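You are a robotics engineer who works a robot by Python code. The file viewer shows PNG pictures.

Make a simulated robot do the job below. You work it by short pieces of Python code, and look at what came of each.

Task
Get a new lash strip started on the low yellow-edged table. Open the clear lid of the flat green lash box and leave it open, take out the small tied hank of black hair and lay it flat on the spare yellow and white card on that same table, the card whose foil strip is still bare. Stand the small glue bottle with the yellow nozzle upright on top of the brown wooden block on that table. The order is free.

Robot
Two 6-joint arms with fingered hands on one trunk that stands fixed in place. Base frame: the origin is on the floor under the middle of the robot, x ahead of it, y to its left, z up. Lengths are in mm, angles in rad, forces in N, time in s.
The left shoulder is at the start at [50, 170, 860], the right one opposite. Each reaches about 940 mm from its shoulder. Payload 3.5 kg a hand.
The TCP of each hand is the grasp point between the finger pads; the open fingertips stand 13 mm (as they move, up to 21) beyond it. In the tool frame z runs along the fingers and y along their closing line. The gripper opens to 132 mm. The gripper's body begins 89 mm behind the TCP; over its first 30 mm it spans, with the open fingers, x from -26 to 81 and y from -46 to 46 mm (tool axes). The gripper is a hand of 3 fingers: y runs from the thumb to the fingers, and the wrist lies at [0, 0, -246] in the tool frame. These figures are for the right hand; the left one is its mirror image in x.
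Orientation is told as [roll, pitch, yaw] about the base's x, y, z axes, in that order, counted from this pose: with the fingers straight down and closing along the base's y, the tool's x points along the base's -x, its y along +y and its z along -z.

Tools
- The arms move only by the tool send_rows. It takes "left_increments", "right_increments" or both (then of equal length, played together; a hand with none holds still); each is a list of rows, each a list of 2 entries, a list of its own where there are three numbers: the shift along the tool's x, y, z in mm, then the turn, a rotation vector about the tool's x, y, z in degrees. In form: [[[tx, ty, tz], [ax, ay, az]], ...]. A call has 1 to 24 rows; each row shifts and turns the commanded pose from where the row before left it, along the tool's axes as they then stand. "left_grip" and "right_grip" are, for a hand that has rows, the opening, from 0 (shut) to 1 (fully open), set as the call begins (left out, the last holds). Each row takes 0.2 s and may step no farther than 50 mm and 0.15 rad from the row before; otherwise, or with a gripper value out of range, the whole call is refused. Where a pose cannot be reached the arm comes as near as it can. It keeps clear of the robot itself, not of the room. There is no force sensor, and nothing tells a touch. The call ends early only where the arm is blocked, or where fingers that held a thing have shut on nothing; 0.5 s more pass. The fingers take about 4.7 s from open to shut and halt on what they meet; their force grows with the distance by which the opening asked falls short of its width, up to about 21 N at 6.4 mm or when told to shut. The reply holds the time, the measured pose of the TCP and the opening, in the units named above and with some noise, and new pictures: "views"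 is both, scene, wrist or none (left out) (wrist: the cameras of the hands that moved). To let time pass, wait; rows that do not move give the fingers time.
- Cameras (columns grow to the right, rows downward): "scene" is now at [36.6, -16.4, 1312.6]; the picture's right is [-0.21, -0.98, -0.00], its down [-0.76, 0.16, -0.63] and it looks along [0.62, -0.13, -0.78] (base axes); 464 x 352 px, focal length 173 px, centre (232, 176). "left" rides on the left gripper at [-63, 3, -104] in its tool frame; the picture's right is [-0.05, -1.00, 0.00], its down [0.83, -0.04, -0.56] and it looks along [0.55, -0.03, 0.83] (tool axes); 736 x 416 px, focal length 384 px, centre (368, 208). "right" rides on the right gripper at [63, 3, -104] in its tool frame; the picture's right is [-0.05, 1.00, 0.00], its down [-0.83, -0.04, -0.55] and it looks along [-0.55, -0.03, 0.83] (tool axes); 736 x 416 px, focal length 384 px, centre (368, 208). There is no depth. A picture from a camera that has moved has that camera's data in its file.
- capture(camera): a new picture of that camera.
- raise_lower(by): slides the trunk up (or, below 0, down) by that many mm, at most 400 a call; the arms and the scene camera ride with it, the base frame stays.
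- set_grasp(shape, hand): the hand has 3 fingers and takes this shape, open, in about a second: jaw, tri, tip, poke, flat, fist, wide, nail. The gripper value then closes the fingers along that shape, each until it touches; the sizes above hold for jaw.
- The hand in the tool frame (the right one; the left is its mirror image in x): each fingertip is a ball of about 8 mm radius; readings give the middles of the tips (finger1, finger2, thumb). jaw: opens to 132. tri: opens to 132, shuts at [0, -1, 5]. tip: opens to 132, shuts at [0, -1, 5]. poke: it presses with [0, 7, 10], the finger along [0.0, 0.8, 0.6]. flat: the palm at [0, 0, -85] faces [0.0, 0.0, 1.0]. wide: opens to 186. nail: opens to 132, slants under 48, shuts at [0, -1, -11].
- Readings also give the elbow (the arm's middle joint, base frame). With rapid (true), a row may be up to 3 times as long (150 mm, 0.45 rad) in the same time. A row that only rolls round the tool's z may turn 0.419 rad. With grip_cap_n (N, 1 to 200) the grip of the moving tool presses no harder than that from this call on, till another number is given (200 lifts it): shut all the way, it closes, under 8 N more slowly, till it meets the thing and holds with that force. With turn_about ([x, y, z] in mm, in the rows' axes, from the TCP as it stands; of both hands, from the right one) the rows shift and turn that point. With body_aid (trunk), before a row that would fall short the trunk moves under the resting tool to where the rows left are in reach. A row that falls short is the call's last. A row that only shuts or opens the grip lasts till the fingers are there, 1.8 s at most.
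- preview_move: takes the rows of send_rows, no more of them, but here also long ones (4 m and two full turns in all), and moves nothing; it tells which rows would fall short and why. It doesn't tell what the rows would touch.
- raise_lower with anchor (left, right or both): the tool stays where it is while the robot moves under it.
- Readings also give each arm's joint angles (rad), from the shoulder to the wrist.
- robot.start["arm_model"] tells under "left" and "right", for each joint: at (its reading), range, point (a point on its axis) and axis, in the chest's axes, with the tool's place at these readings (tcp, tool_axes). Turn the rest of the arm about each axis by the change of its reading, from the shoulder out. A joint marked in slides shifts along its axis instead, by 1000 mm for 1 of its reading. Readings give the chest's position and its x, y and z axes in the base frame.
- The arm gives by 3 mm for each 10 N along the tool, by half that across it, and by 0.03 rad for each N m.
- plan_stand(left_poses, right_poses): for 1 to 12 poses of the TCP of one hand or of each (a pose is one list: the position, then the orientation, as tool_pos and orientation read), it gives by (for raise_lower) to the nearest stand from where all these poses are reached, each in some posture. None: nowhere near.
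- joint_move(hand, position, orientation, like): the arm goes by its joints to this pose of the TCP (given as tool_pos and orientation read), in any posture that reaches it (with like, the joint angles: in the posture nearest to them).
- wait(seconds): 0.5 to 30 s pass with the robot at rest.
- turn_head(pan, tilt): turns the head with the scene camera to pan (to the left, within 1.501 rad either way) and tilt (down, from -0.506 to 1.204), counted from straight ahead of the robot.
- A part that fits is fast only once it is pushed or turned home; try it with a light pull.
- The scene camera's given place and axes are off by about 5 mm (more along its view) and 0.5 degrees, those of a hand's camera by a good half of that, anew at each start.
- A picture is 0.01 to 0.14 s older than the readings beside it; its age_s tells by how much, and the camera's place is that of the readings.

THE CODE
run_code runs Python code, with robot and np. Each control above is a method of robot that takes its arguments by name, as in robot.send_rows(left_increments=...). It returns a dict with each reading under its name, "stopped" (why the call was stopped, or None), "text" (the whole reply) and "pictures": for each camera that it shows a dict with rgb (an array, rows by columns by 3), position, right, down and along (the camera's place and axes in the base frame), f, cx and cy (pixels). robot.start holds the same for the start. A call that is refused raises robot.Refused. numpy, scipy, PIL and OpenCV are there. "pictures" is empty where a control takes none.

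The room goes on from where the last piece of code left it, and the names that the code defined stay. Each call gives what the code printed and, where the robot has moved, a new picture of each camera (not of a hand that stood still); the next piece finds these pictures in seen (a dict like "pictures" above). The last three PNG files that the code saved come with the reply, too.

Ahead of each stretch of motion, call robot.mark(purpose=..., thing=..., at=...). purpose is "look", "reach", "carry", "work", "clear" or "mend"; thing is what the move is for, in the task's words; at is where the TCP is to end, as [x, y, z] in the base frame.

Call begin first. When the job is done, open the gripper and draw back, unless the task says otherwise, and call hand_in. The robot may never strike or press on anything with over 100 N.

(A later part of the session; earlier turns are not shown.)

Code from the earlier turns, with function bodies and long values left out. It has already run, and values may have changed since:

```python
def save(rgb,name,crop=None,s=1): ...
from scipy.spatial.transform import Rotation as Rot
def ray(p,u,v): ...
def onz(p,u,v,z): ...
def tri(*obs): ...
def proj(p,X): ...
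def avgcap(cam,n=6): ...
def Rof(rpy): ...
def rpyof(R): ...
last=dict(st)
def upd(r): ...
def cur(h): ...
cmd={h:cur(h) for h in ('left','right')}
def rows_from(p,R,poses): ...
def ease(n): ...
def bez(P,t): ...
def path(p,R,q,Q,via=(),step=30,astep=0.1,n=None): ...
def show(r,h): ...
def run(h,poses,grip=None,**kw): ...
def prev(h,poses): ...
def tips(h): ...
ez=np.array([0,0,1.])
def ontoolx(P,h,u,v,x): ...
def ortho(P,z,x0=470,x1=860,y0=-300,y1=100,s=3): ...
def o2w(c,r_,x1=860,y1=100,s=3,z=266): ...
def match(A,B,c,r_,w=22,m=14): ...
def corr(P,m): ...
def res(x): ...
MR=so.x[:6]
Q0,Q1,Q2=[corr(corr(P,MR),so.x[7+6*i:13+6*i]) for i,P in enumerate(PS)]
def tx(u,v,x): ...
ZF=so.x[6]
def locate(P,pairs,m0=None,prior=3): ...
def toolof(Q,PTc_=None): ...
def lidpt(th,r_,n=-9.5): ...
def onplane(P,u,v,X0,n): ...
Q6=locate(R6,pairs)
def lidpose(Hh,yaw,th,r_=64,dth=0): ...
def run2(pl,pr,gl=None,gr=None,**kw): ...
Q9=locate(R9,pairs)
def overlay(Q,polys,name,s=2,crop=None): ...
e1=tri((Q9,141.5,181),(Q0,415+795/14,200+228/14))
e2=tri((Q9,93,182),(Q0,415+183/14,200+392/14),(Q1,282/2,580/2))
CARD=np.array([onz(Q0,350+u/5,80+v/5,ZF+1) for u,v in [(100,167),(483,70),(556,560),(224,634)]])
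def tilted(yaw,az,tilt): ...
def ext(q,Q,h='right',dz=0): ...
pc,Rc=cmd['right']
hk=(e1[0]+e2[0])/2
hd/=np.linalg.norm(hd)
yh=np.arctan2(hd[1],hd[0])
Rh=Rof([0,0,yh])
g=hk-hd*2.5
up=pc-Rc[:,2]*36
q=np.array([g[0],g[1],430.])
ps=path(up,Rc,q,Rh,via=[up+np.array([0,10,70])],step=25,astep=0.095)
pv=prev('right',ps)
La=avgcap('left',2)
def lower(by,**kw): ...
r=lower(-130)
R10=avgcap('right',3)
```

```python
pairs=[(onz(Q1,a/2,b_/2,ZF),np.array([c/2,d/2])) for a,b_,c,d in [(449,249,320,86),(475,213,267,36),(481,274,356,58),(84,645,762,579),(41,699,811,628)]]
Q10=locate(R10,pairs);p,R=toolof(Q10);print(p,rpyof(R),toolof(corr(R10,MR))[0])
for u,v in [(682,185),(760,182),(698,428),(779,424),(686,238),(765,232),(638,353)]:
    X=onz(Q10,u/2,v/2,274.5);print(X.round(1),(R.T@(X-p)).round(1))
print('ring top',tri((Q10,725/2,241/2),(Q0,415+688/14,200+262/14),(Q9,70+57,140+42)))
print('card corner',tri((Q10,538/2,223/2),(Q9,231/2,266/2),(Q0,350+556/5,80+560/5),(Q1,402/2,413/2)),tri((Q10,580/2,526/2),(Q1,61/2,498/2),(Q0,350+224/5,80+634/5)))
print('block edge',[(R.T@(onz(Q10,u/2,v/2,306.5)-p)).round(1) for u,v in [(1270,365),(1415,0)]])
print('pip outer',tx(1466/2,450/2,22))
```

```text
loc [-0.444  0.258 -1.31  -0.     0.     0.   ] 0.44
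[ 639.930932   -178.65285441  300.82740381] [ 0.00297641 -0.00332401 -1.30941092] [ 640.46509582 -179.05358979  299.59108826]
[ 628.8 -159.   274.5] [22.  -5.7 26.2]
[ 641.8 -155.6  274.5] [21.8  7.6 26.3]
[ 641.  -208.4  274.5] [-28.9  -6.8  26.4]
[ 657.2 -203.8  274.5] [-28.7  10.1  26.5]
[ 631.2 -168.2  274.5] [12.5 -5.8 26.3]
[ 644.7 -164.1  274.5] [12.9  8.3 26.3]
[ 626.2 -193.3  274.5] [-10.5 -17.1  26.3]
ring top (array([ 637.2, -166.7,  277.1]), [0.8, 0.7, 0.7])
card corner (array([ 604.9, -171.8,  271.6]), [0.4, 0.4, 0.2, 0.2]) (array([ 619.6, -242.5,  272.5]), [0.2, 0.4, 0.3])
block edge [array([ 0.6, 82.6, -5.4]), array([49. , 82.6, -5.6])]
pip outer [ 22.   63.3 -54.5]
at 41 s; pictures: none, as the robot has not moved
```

```python
pc,Rc=cmd['right'];OFF=pc-p
q=pc+Rc@np.array([-0.7,1.2,32.3])
robot.mark(purpose='reach',thing='small tied hank of black hair',at=(q-OFF).tolist())
r=run('right',path(pc,Rc,q,Rc,n=5))
r=run('right',[(q,Rc)],grip=0,grip_cap_n=5)
R11=avgcap('right',3);save(R11['rgb'],'a.png',None,2)
```

```text
right t 43.0 stopped None pos [643.3, -180.6, 267.7] ori [0.004, -0.002, -1.308] w 26.3 tips [[11.6, 22.2, -10.6], [-11.4, 22.8, -11.8], [0.5, -23.0, -11.6]] chest [-0.1, 0.5, 728.4]
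  cmd [ 642.8 -179.6  266.1] [ 0.     0.    -1.305]
right t 44.8 stopped None pos [643.2, -180.6, 267.5] ori [0.004, -0.002, -1.308] w 8.6 tips [[11.6, 8.0, -10.8], [-11.8, 10.4, -11.3], [-0.6, -16.6, -12.5]] chest [-0.1, 0.5, 728.4]
  cmd [ 642.8 -179.6  266.1] [ 0.     0.    -1.305]
at 45 s; pictures: scene, right, a.png
```

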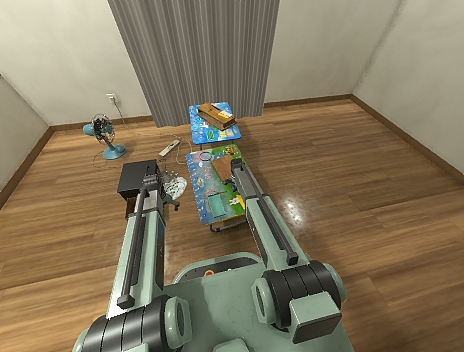

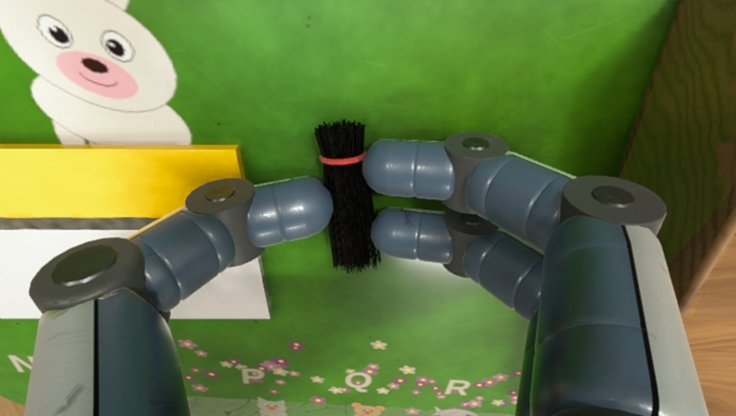

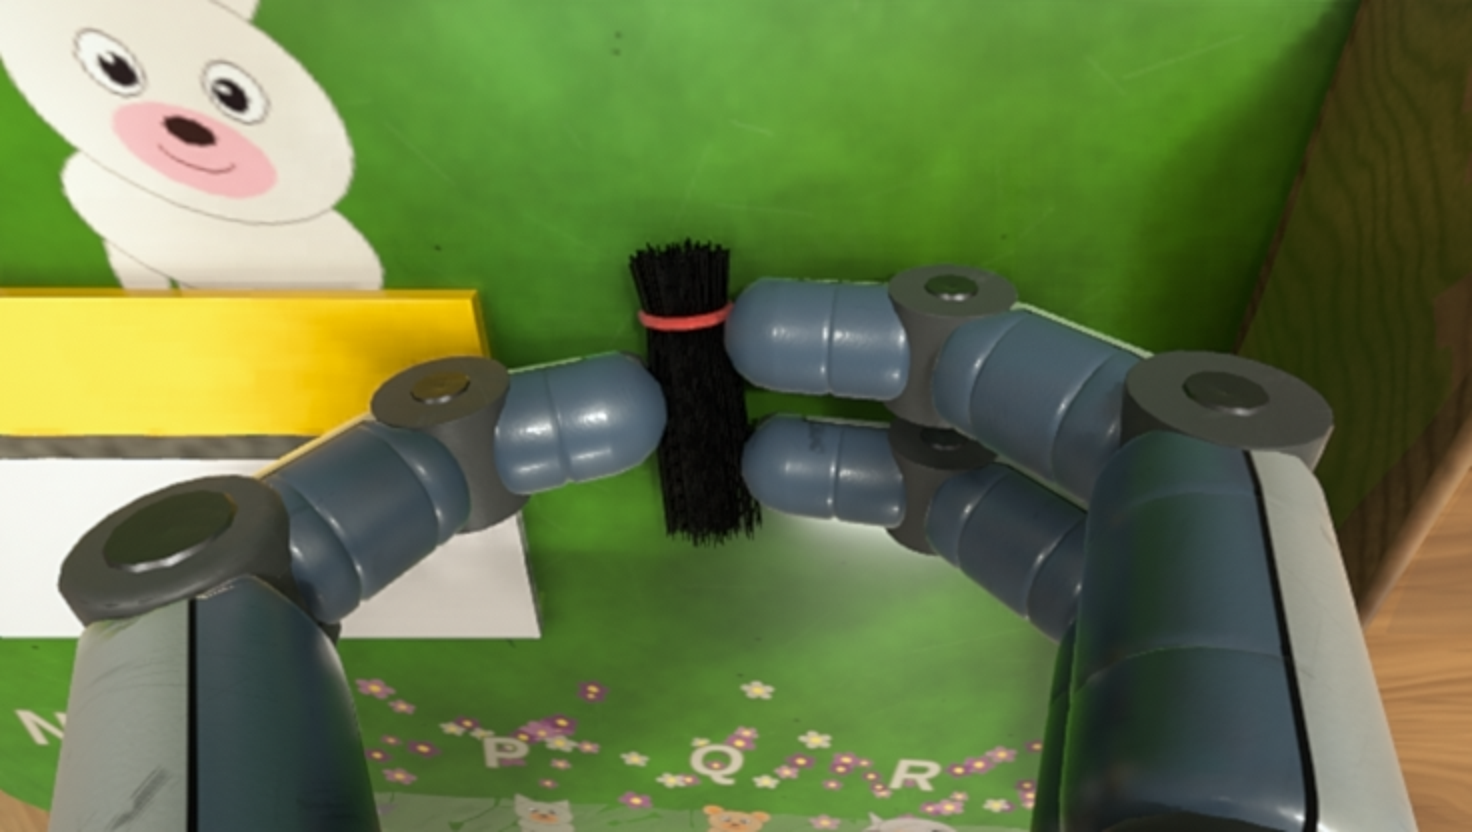

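```python
pc,Rc=cmd['right'];zg=pc[2]
cc=np.array([onz(Q0,350+u/5,80+v/5,271.7) for u,v in [(100,167),(483,70),(556,560),(224,634)]]).mean(0);print(cc)
tg=cc-Rc@np.array([-2.7,-3,0])+OFF;tg[2]=zg+3.3
robot.mark(purpose='carry',thing='small tied hank of black hair',at=(tg-OFF).tolist())
ps=[(pc+ez*d,Rc) for d in (4,11)]+path(pc+ez*11,Rc,tg+ez*14,Rc,via=[pc+ez*32,tg+ez*30],n=7)
r=run('right',ps)
R12=avgcap('right',3);save(R12['rgb'],'a.png',None,2)
```

```text
[ 559.51682795 -218.28654501  271.7       ]
right t 47.1 stopped None pos [562.5, -215.7, 284.2] ori [0.004, -0.002, -1.308] w 8.1 tips [[11.6, 8.0, -10.8], [-11.8, 10.4, -11.3], [-0.6, -16.6, -12.5]] chest [-0.1, 0.5, 728.4]
  cmd [ 563.2 -215.5  283.4] [ 0.     0.    -1.305]
at 47 s; pictures: scene, right, a.png
```

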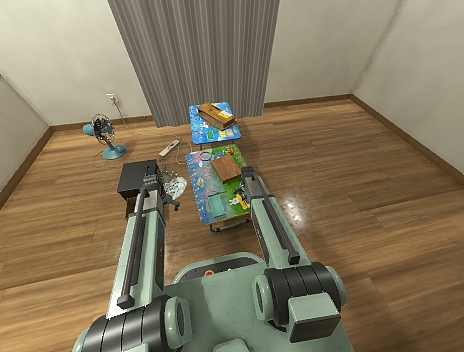

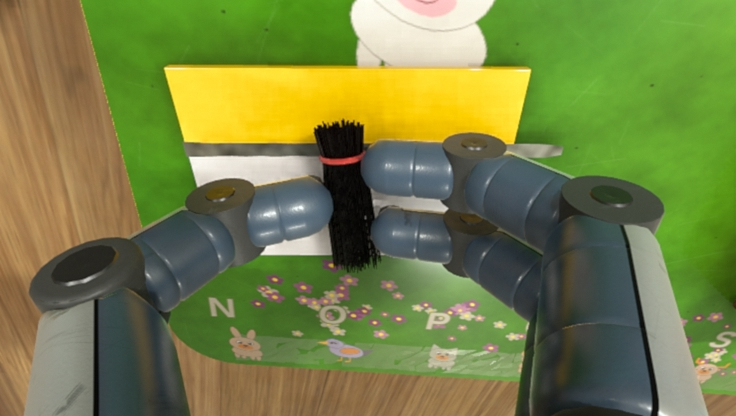

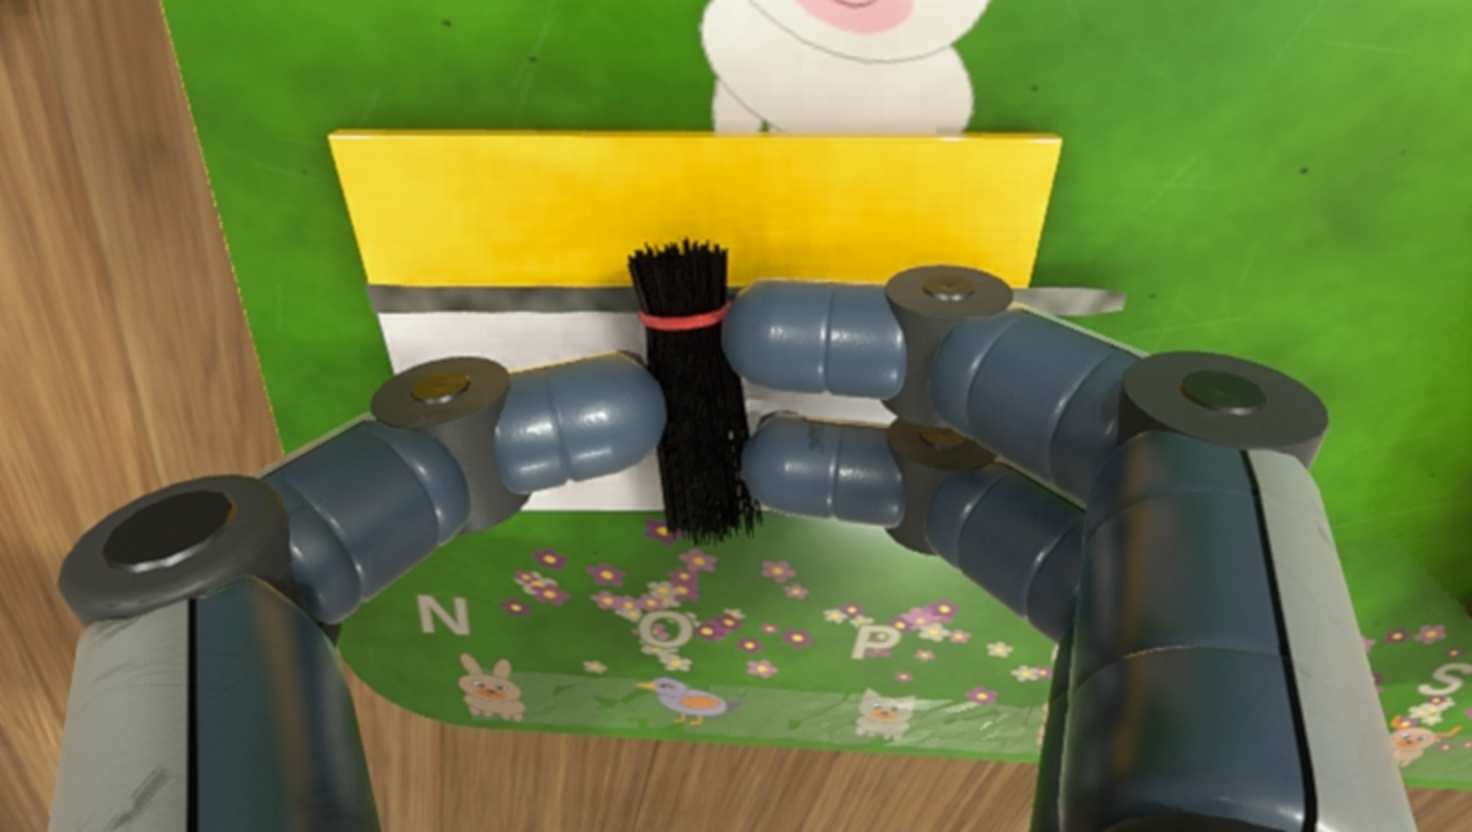

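```python
Q12=corr(R12,MR);p,R=toolof(Q12)
print([(R.T@(onz(Q12,u/2,v/2,271.7)-p)).round(1) for u,v in [(330,135),(1061,140),(600,510)]])
pc,Rc=cmd['right'];q=pc-ez*13.5
r=run('right',path(pc,Rc,q,Rc,n=3))
robot.mark(purpose='clear',thing='small tied hank of black hair',at=(q+ez*55-OFF).tolist())
r=run('right',[(q,Rc)],grip=0.215)
assert r['right_width']>20
r=run('right',path(q,Rc,q+ez*55,Rc,n=4))
R13=avgcap('right',3);save(R13['rgb'],'a.png',None,2)
```

```text
[array([ 36.2, -55.4,  11.5]), array([30.5, 51.9, 11.6]), array([-37.6, -26.4,  11.6])]
right t 48.1 stopped None pos [563.3, -216.3, 271.7] ori [0.004, -0.002, -1.308] w 8.4 tips [[11.6, 8.0, -10.8], [-11.7, 9.6, -10.7], [-0.6, -16.6, -12.5]] chest [-0.2, 0.5, 728.5]
  cmd [ 563.2 -215.5  269.9] [ 0.     0.    -1.305]
right t 49.6 stopped None pos [563.0, -216.8, 270.3] ori [0.002, -0.002, -1.308] w 30.9 tips [[12.0, 22.0, -11.5], [-12.0, 22.3, -11.4], [-0.3, -25.9, -12.1]] chest [-0.1, 0.5, 728.4]
  cmd [ 563.2 -215.5  269.9] [ 0.     0.    -1.305]
right t 51.0 stopped None pos [561.5, -214.9, 325.5] ori [0.004, -0.002, -1.308] w 28.1 tips [[12.7, 21.6, -9.5], [-12.0, 22.3, -11.4], [-0.4, -22.6, -12.0]] chest [-0.1, 0.5, 728.4]
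  cmd [ 563.2 -215.5  324.9] [ 0.     0.    -1.305]
at 51 s; pictures: scene, right, a.png
```

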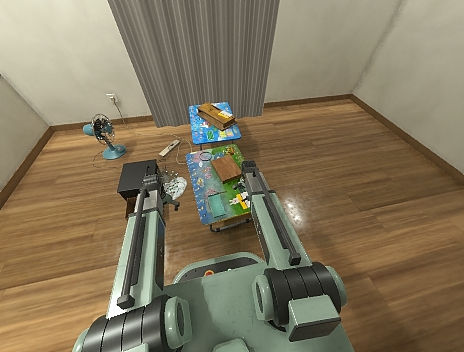

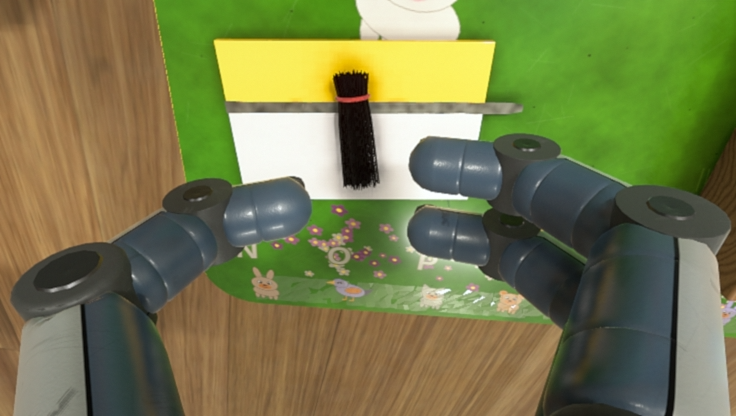

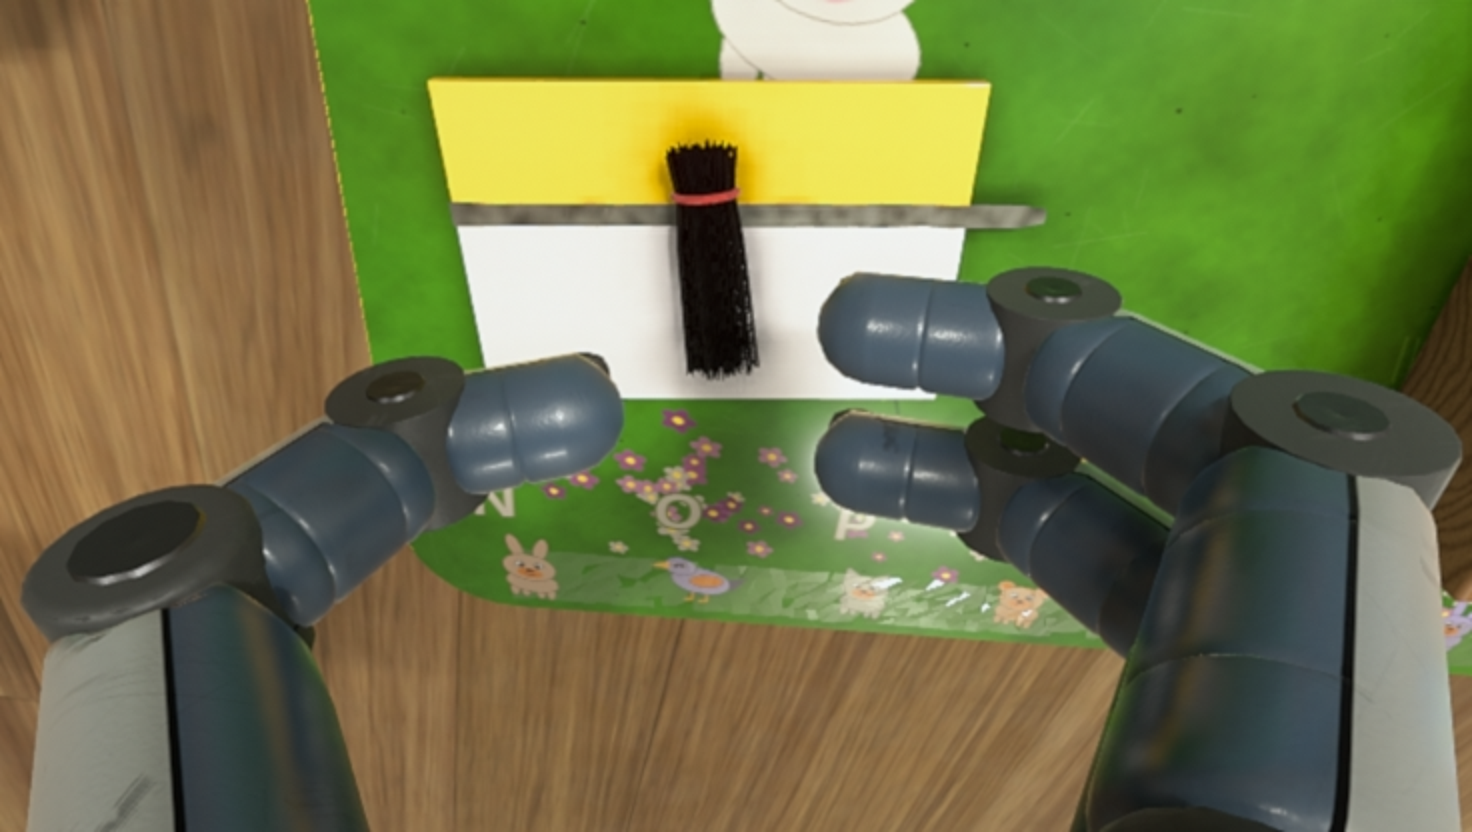

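```python
bt=tri((Q6,704/2,797/2),(Q2,400+725/8,290+680/8),(Q1,1104/2,746/2))[0];print(bt)
def circ(c,r_,z): return [np.array([c[0]+r_*np.cos(a),c[1]+r_*np.sin(a),z]) for a in np.linspace(0,2*np.pi,25)]
def bottle(c,z0): return [circ(c,11,z0),circ(c,11,z0+33),circ(c,7,z0+47),circ(c,1.5,z0+62)]
overlay(Q2,bottle(bt,ZF),'b.png',6,(400,290,540,416));overlay(Q9,bottle(bt,ZF),'c.png',6,(330,310,450,416))
Rb=tilted(0.29-np.pi,0.29,12)
GP=np.array([0,2.3,-11.3])
gb=np.array([bt[0],bt[1],ZF+23])-Rb@GP+OFF
pc,Rc=cmd['right'];q=gb+ez*55
print(ext(gb,Rb),ext(q,Rb))
ps=path(pc,Rc,q,Rb,via=[pc+np.array([30,20,70]),q+np.array([0,-40,60])],step=22,astep=0.1)
pv=prev('right',ps+[(gb,Rb)])
```

```text
[729.   31.2 316. ]
693.9854196094137 679.4430880276475
every row is in reach
right fingertips at the last pose, as now bent (base frame): [[749.0, 14.0, 292.0], [726.0, 7.0, 288.0], [724.0, 53.0, 291.0]]
at 51 s; pictures: scene, b.png, c.png
```

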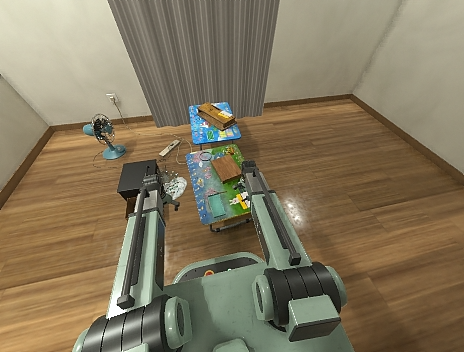

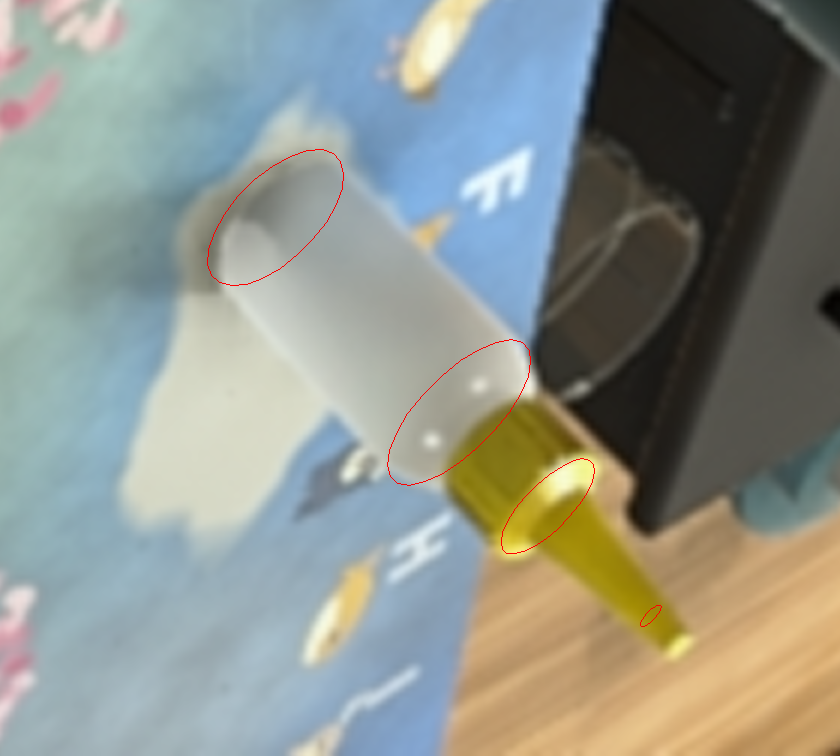

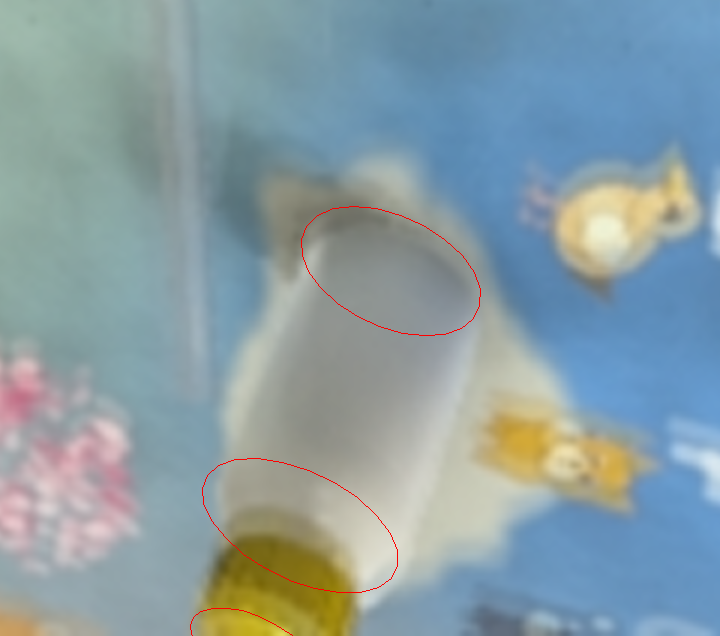

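```python
robot.mark(purpose='reach',thing='small glue bottle with the yellow nozzle',at=(gb-OFF).tolist())
r=run('right',ps,grip=0.35)
R14=avgcap('right',3);Q14=corr(R14,MR);print(toolof(Q14)[0])
overlay(Q14,bottle(bt,ZF),'a.png')
```

```text
right t 54.7 stopped None pos [734.3, 32.5, 334.4] ori [0.0, 0.207, -2.856] w 47.6 tips [[12.3, 29.5, -10.0], [-12.6, 30.8, -11.1], [0.0, -32.2, -12.2]] chest [-0.0, 0.7, 728.4]
  cmd [732.1  33.4 333.7] [ 0.     0.209 -2.852]
[732.12532216  33.24768061 334.04159349]
at 55 s; pictures: scene, right, a.png
```

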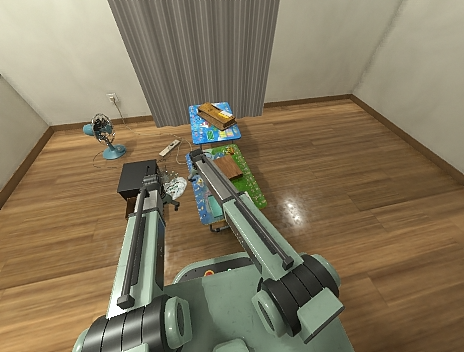

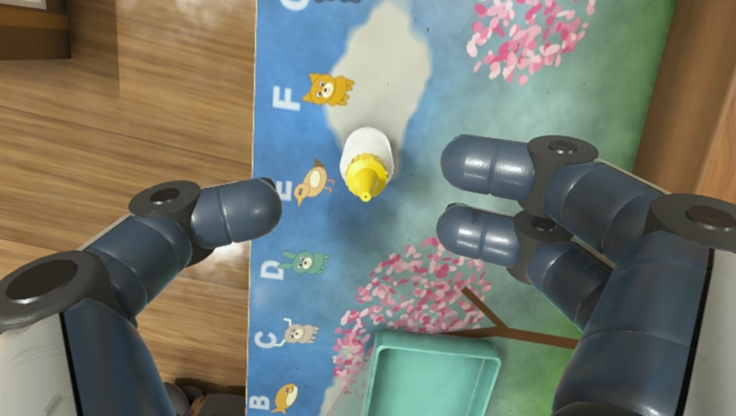

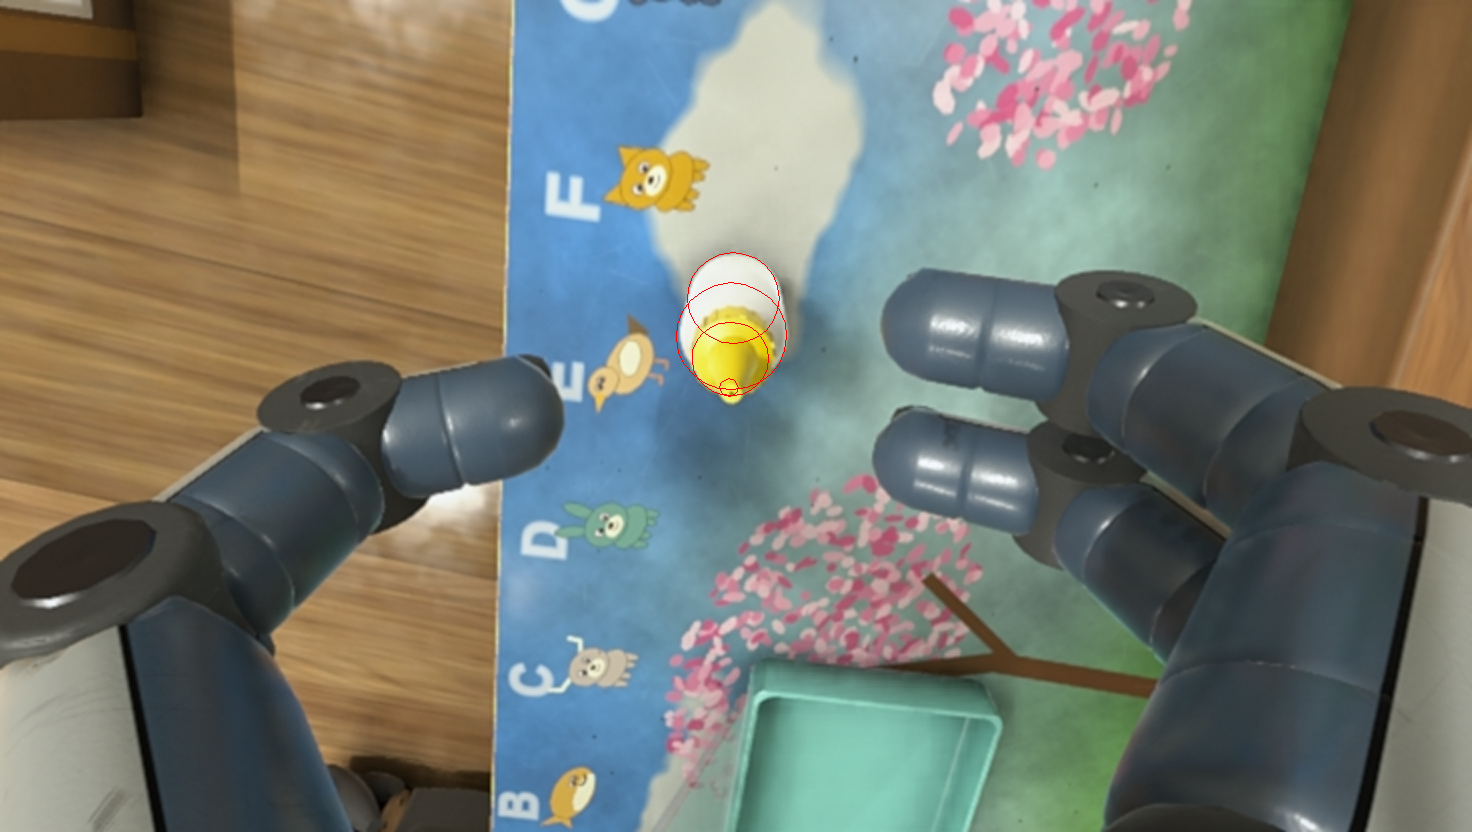

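```python
pc,Rc=cmd['right'];OFF=pc-toolof(Q14)[0]
ga=np.array([bt[0],bt[1],ZF+22.5])-Rb@GP;gb=ga+OFF
r=run('right',path(pc,Rc,gb,Rb,n=6),grip=0.27)
R15=avgcap('right',2);Q15=corr(R15,MR);print(toolof(Q15)[0],ga)
overlay(Q15,bottle(bt,ZF),'b.png')
assert np.linalg.norm(toolof(Q15)[0]-ga)<3
r=run('right',[(gb,Rb)],grip=0,grip_cap_n=5)
R16=avgcap('right',3);Q16=corr(R16,MR);print(toolof(Q16)[0])
overlay(Q16,bottle(bt,ZF),'a.png')
```

```text
right t 56.4 stopped None pos [732.2, 31.6, 281.4] ori [0.0, 0.209, -2.856] w 34.9 tips [[12.3, 26.6, -10.1], [-11.6, 26.1, -11.5], [0.0, -27.0, -11.3]] chest [-0.0, 0.7, 728.4]
  cmd [730.6  34.3 280.3] [ 0.     0.209 -2.852]
[730.38455288  33.09006012 281.37668463] [730.59361006  34.07577767 280.63170528]
right t 58.3 stopped None pos [730.4, 33.1, 282.8] ori [0.0, 0.209, -2.854] w 12.7 tips [[11.5, 12.9, -10.7], [-12.0, 13.0, -9.6], [-0.1, -16.6, -11.7]] chest [-0.1, 0.7, 728.5]
  cmd [730.6  34.3 280.3] [ 0.     0.209 -2.852]
[730.71240199  33.93442453 281.01006348]
at 58 s; pictures: scene, right, b.png, a.png
```

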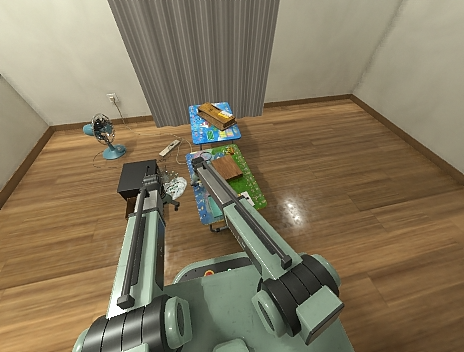

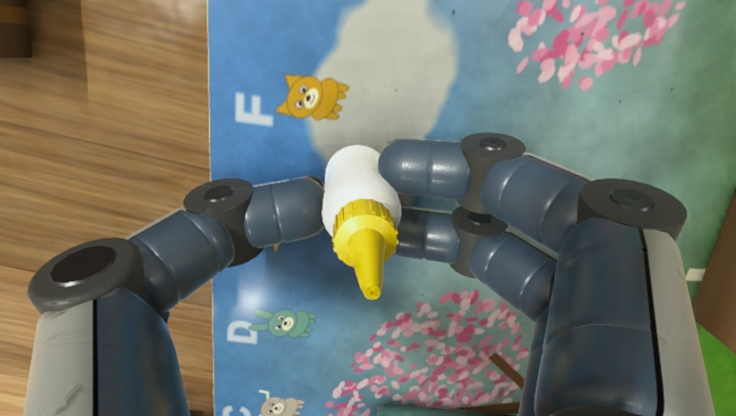

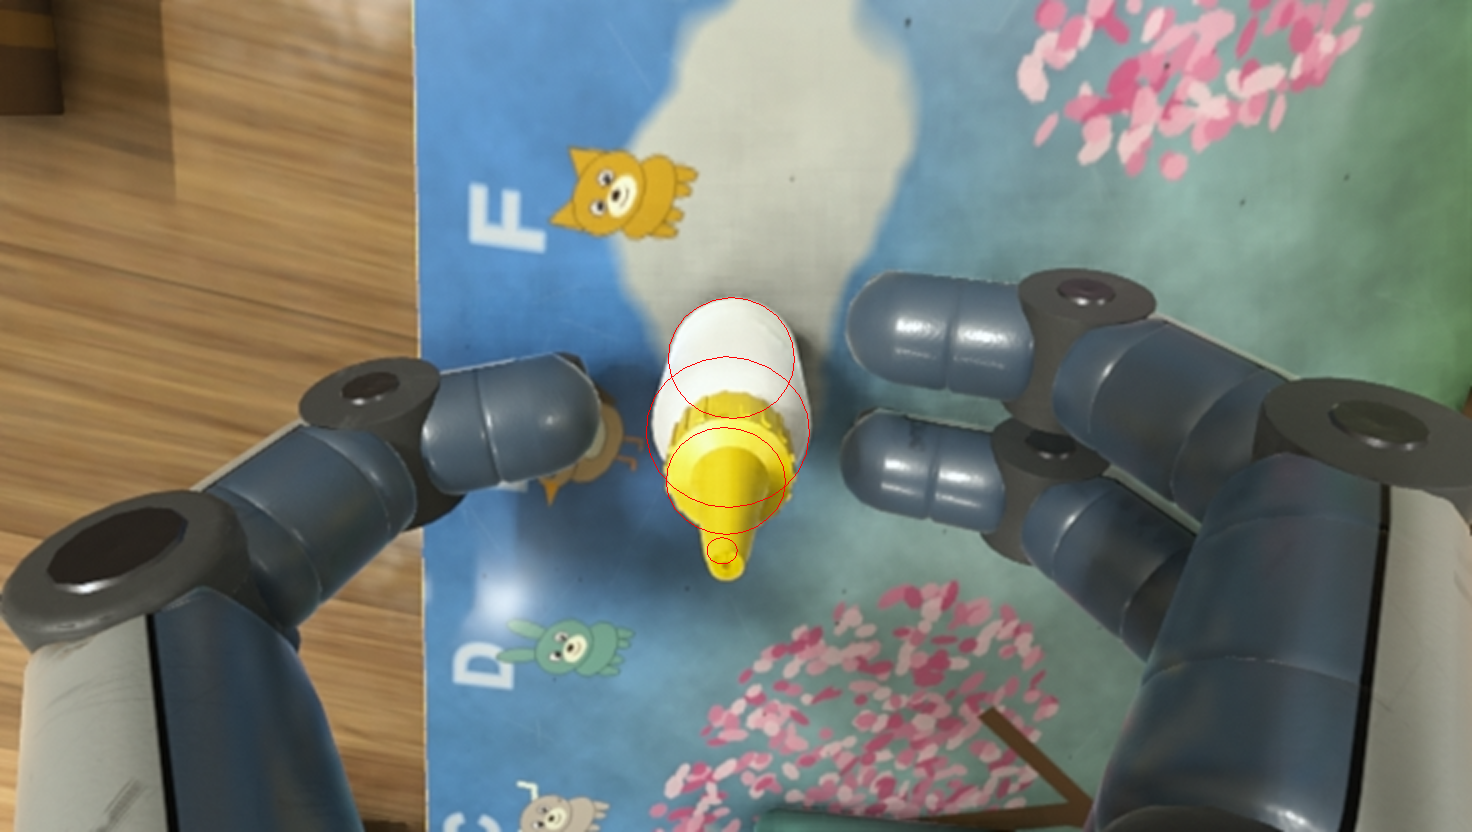

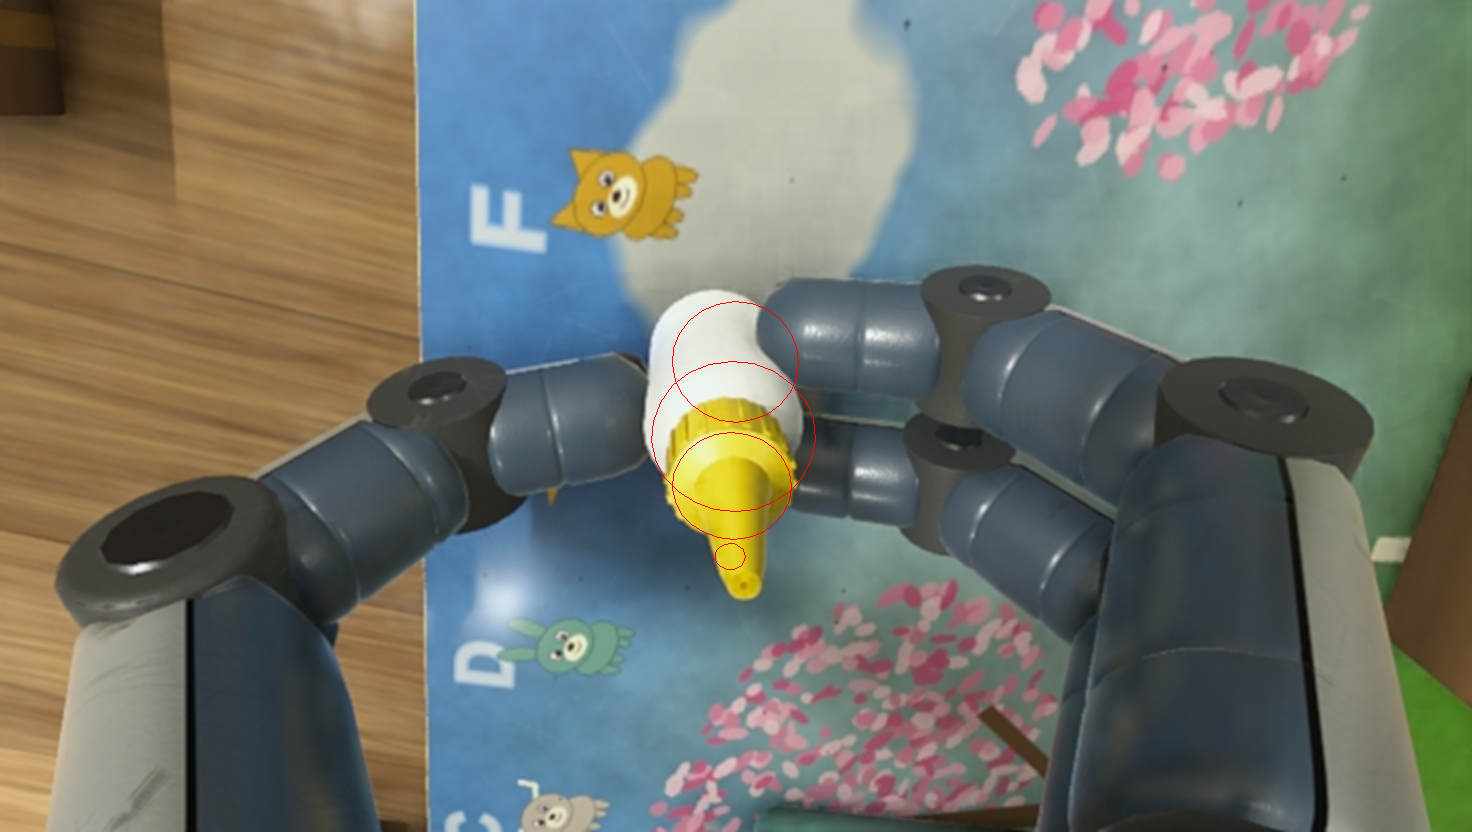

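```python
pc,Rc=cmd['right'];ZB=306.5
Rp=tilted(0.03-np.pi,0.03,12)
pl=np.array([770,-160,ZB+22.9])-Rp@GP
print(ext(pl,Rp))
q=pl+ez*14+np.array([0,0.4,-0.7])
ps=[(pc+ez*d,Rc) for d in (4,12)]+path(pc+ez*12,Rc,q,Rp,via=[pc+ez*90,q+ez*45],n=12)
pv=prev('right',ps+[(pl,Rp)]);assert 'every row' in pv['text']
robot.mark(purpose='carry',thing='small glue bottle with the yellow nozzle',at=pl.tolist())
r=run('right',ps)
R17=avgcap('right',3);Q17=corr(R17,MR);print(toolof(Q17)[0])
save(R17['rgb'],'a.png',None,2);save(R17['rgb'],'b.png',(290,130,430,310),6)
```

```text
692.9328244417004
every row is in reach
right fingertips at the last pose, as now bent (base frame): [[782.0, -172.0, 333.0], [759.0, -173.0, 327.0], [769.0, -143.0, 331.0]]
right t 61.6 stopped None pos [771.7, -159.4, 332.6] ori [0.001, 0.213, -3.112] w 11.9 tips [[11.5, 12.9, -10.7], [-11.8, 12.1, -9.8], [0.1, -18.2, -12.4]] chest [-0.0, 0.5, 728.4]
  cmd [ 772.3 -157.2  331.6] [ 0.     0.209 -3.112]
[ 770.78432764 -157.19705576  332.84917635]
at 62 s; pictures: scene, right, a.png, b.png
```

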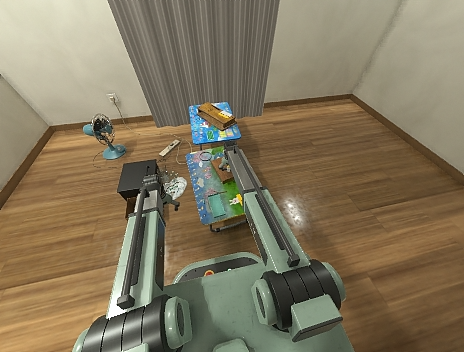

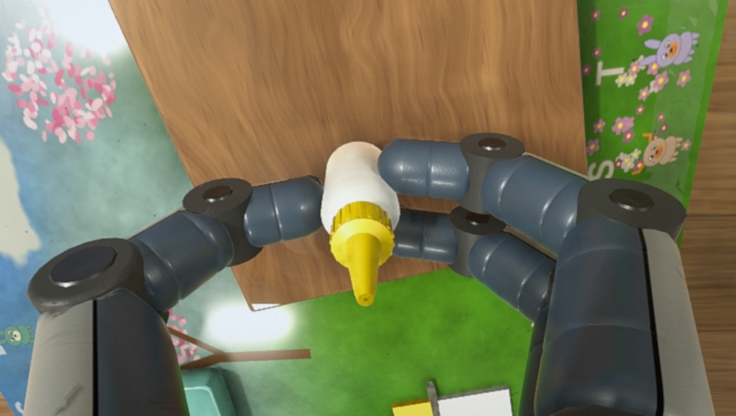

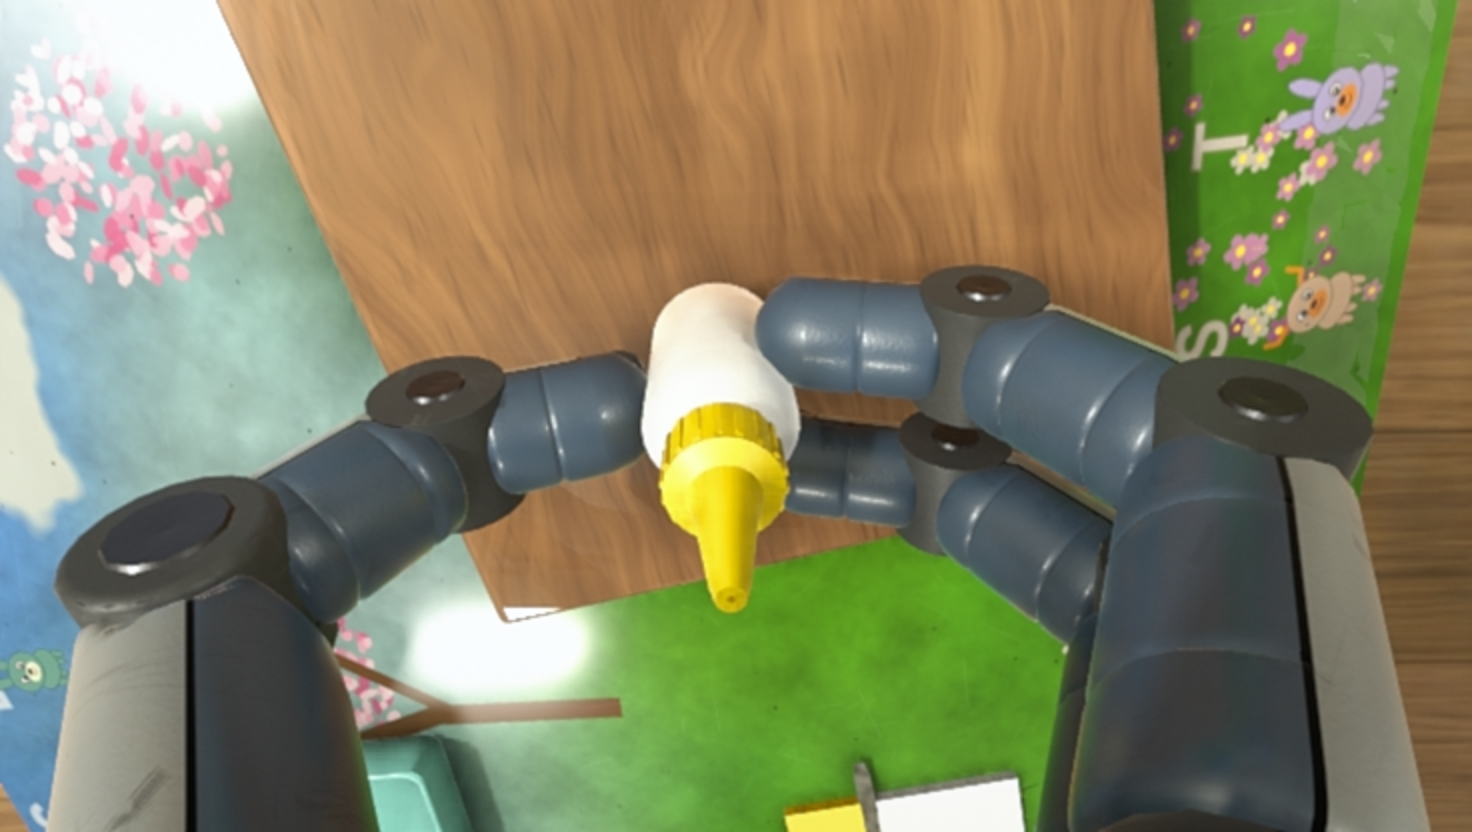

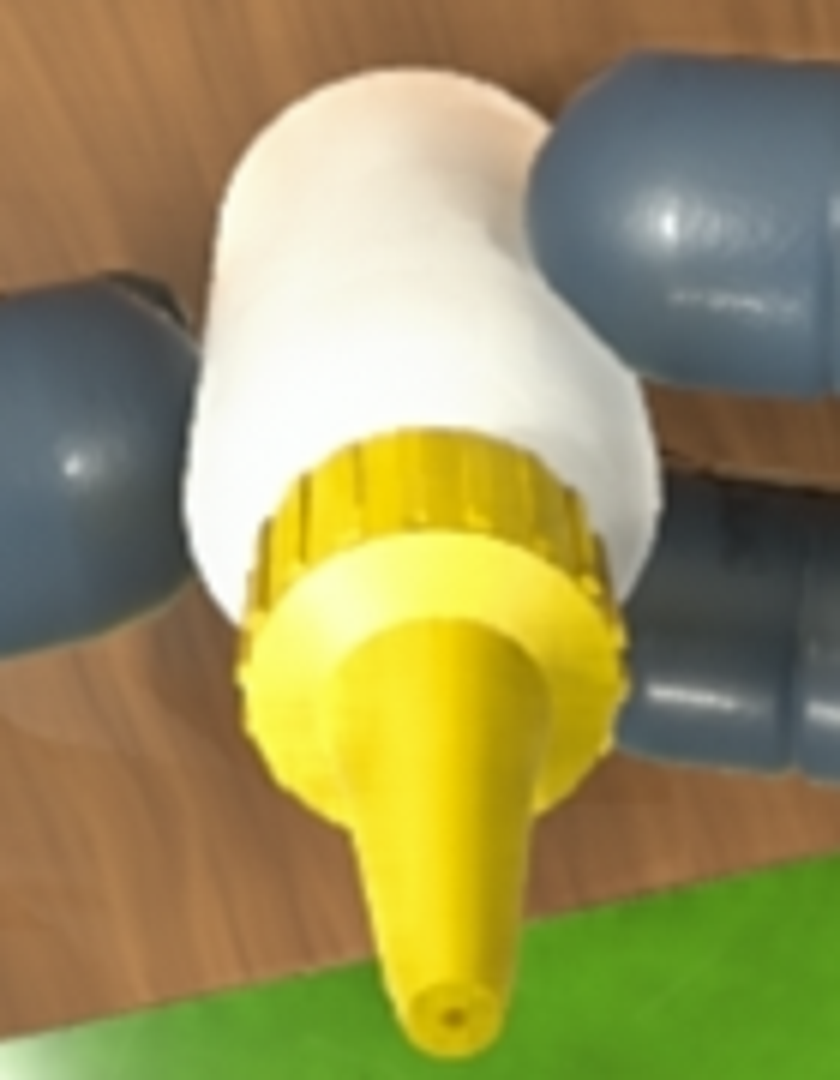

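```python
print('block corner',tri((Q17,506/2,622/2),(Q0,1035/2,566/2),(Q1,700/2,765/2)),'trunk end',tri((Q17,621/2,708/2),(Q2,442/2,635/2),(Q0,350+757/5,80+701/5)))
p17,R17m=toolof(Q17);p15,R15m=toolof(Q15)
zb=ZF+(p17[2]-281.0)
def axis(Q,R,nz,rim,z0):
    f=R[:,0]*[1,1,0];f/=np.linalg.norm(f)
    a=onz(Q,*nz,z0+66);b=onz(Q,*rim,z0+1)-f*10.8
    d=a-b;return b,np.degrees(np.arctan2(d@f,d[2])),np.degrees(np.arctan2(d@R[:,1],d[2]))
print(axis(Q15,R15m,(727/2,566/2),(732/2,298/2),ZF))
bb,tf,ts_=axis(Q17,R17m,(731/2,599/2),(717/2,283/2),zb);print(bb,tf,ts_,zb)
pc,Rc=cmd['right']
D=Rot.from_rotvec(np.radians([-2.6,3.0,0])).as_matrix()
Rn=D@Rc;b0=np.array([bb[0],bb[1],zb]);b1=np.array([760,bb[1]+4,ZB+0.6])
qn=b1+D@(pc-b0);print(qn,rpyof(Rn),ext(qn,Rn))
ps=path(pc,Rc,qn,Rn,via=[qn+ez*11,qn+ez*8],n=5);pv=prev('right',ps)
```

```text
block corner (array([ 705.4, -107. ,  308.6]), [0.5, 0.4, 0.8]) trunk end (array([ 645.5, -122.8,  269.9]), [0.0, 0.1, 0.1])
(array([729.5076413 ,  30.60366631, 270.18477317]), np.float64(0.3811667393193895), np.float64(-0.09324754935531014))
[ 771.97639605 -156.95300067  322.03394952] -5.207779295399302 2.1763325361765884 321.0339495241064
[ 760.85812369 -152.74942092  317.68425263] [ 0.0443018   0.15555739 -3.10354826] 694.2143227656981
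every row is in reach
right fingertips at the last pose, as now bent (base frame): [[771.0, -167.0, 332.0], [748.0, -166.0, 327.0], [758.0, -136.0, 330.0]]
at 62 s; pictures: scene
```

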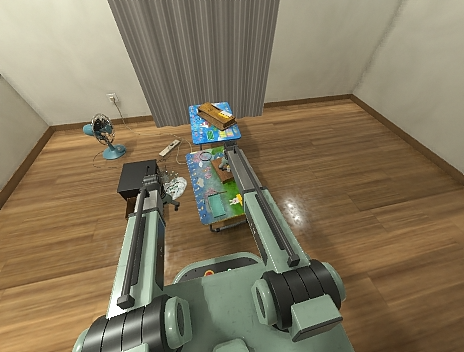

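```python
qn=qn+ez*0.7
ps=path(pc,Rc,qn,Rn,via=[qn+ez*11,qn+ez*8],n=5)
robot.mark(purpose='carry',thing='small glue bottle with the yellow nozzle',at=qn.tolist())
r=run('right',ps);assert r['stopped'] is None
R18=avgcap('right',2);print(toolof(corr(R18,MR))[0]);save(R18['rgb'],'b.png',None,2)
robot.mark(purpose='clear',thing='small glue bottle with the yellow nozzle',at=qn.tolist())
r=run('right',[(qn,Rn)],grip=0.34)
R19=avgcap('right',2);Q19=corr(R19,MR);overlay(Q19,bottle(b1,308),'a.png')
```

```text
right t 63.2 stopped None pos [760.7, -153.8, 321.3] ori [0.047, 0.156, -3.106] w 12.8 tips [[11.5, 12.9, -10.7], [-12.0, 12.0, -11.2], [0.1, -18.2, -12.4]] chest [-0.1, 0.6, 728.5]
  cmd [ 760.9 -152.7  318.4] [ 0.044  0.156 -3.104]
[ 760.88099371 -153.25787478  319.30100332]
right t 64.3 stopped None pos [759.5, -155.7, 319.9] ori [0.047, 0.156, -3.106] w 47.9 tips [[11.9, 29.6, -11.3], [-12.0, 29.3, -10.9], [-0.2, -31.4, -11.9]] chest [-0.0, 0.6, 728.4]
  cmd [ 760.9 -152.7  318.4] [ 0.044  0.156 -3.104]
at 64 s; pictures: scene, right, b.png, a.png
```

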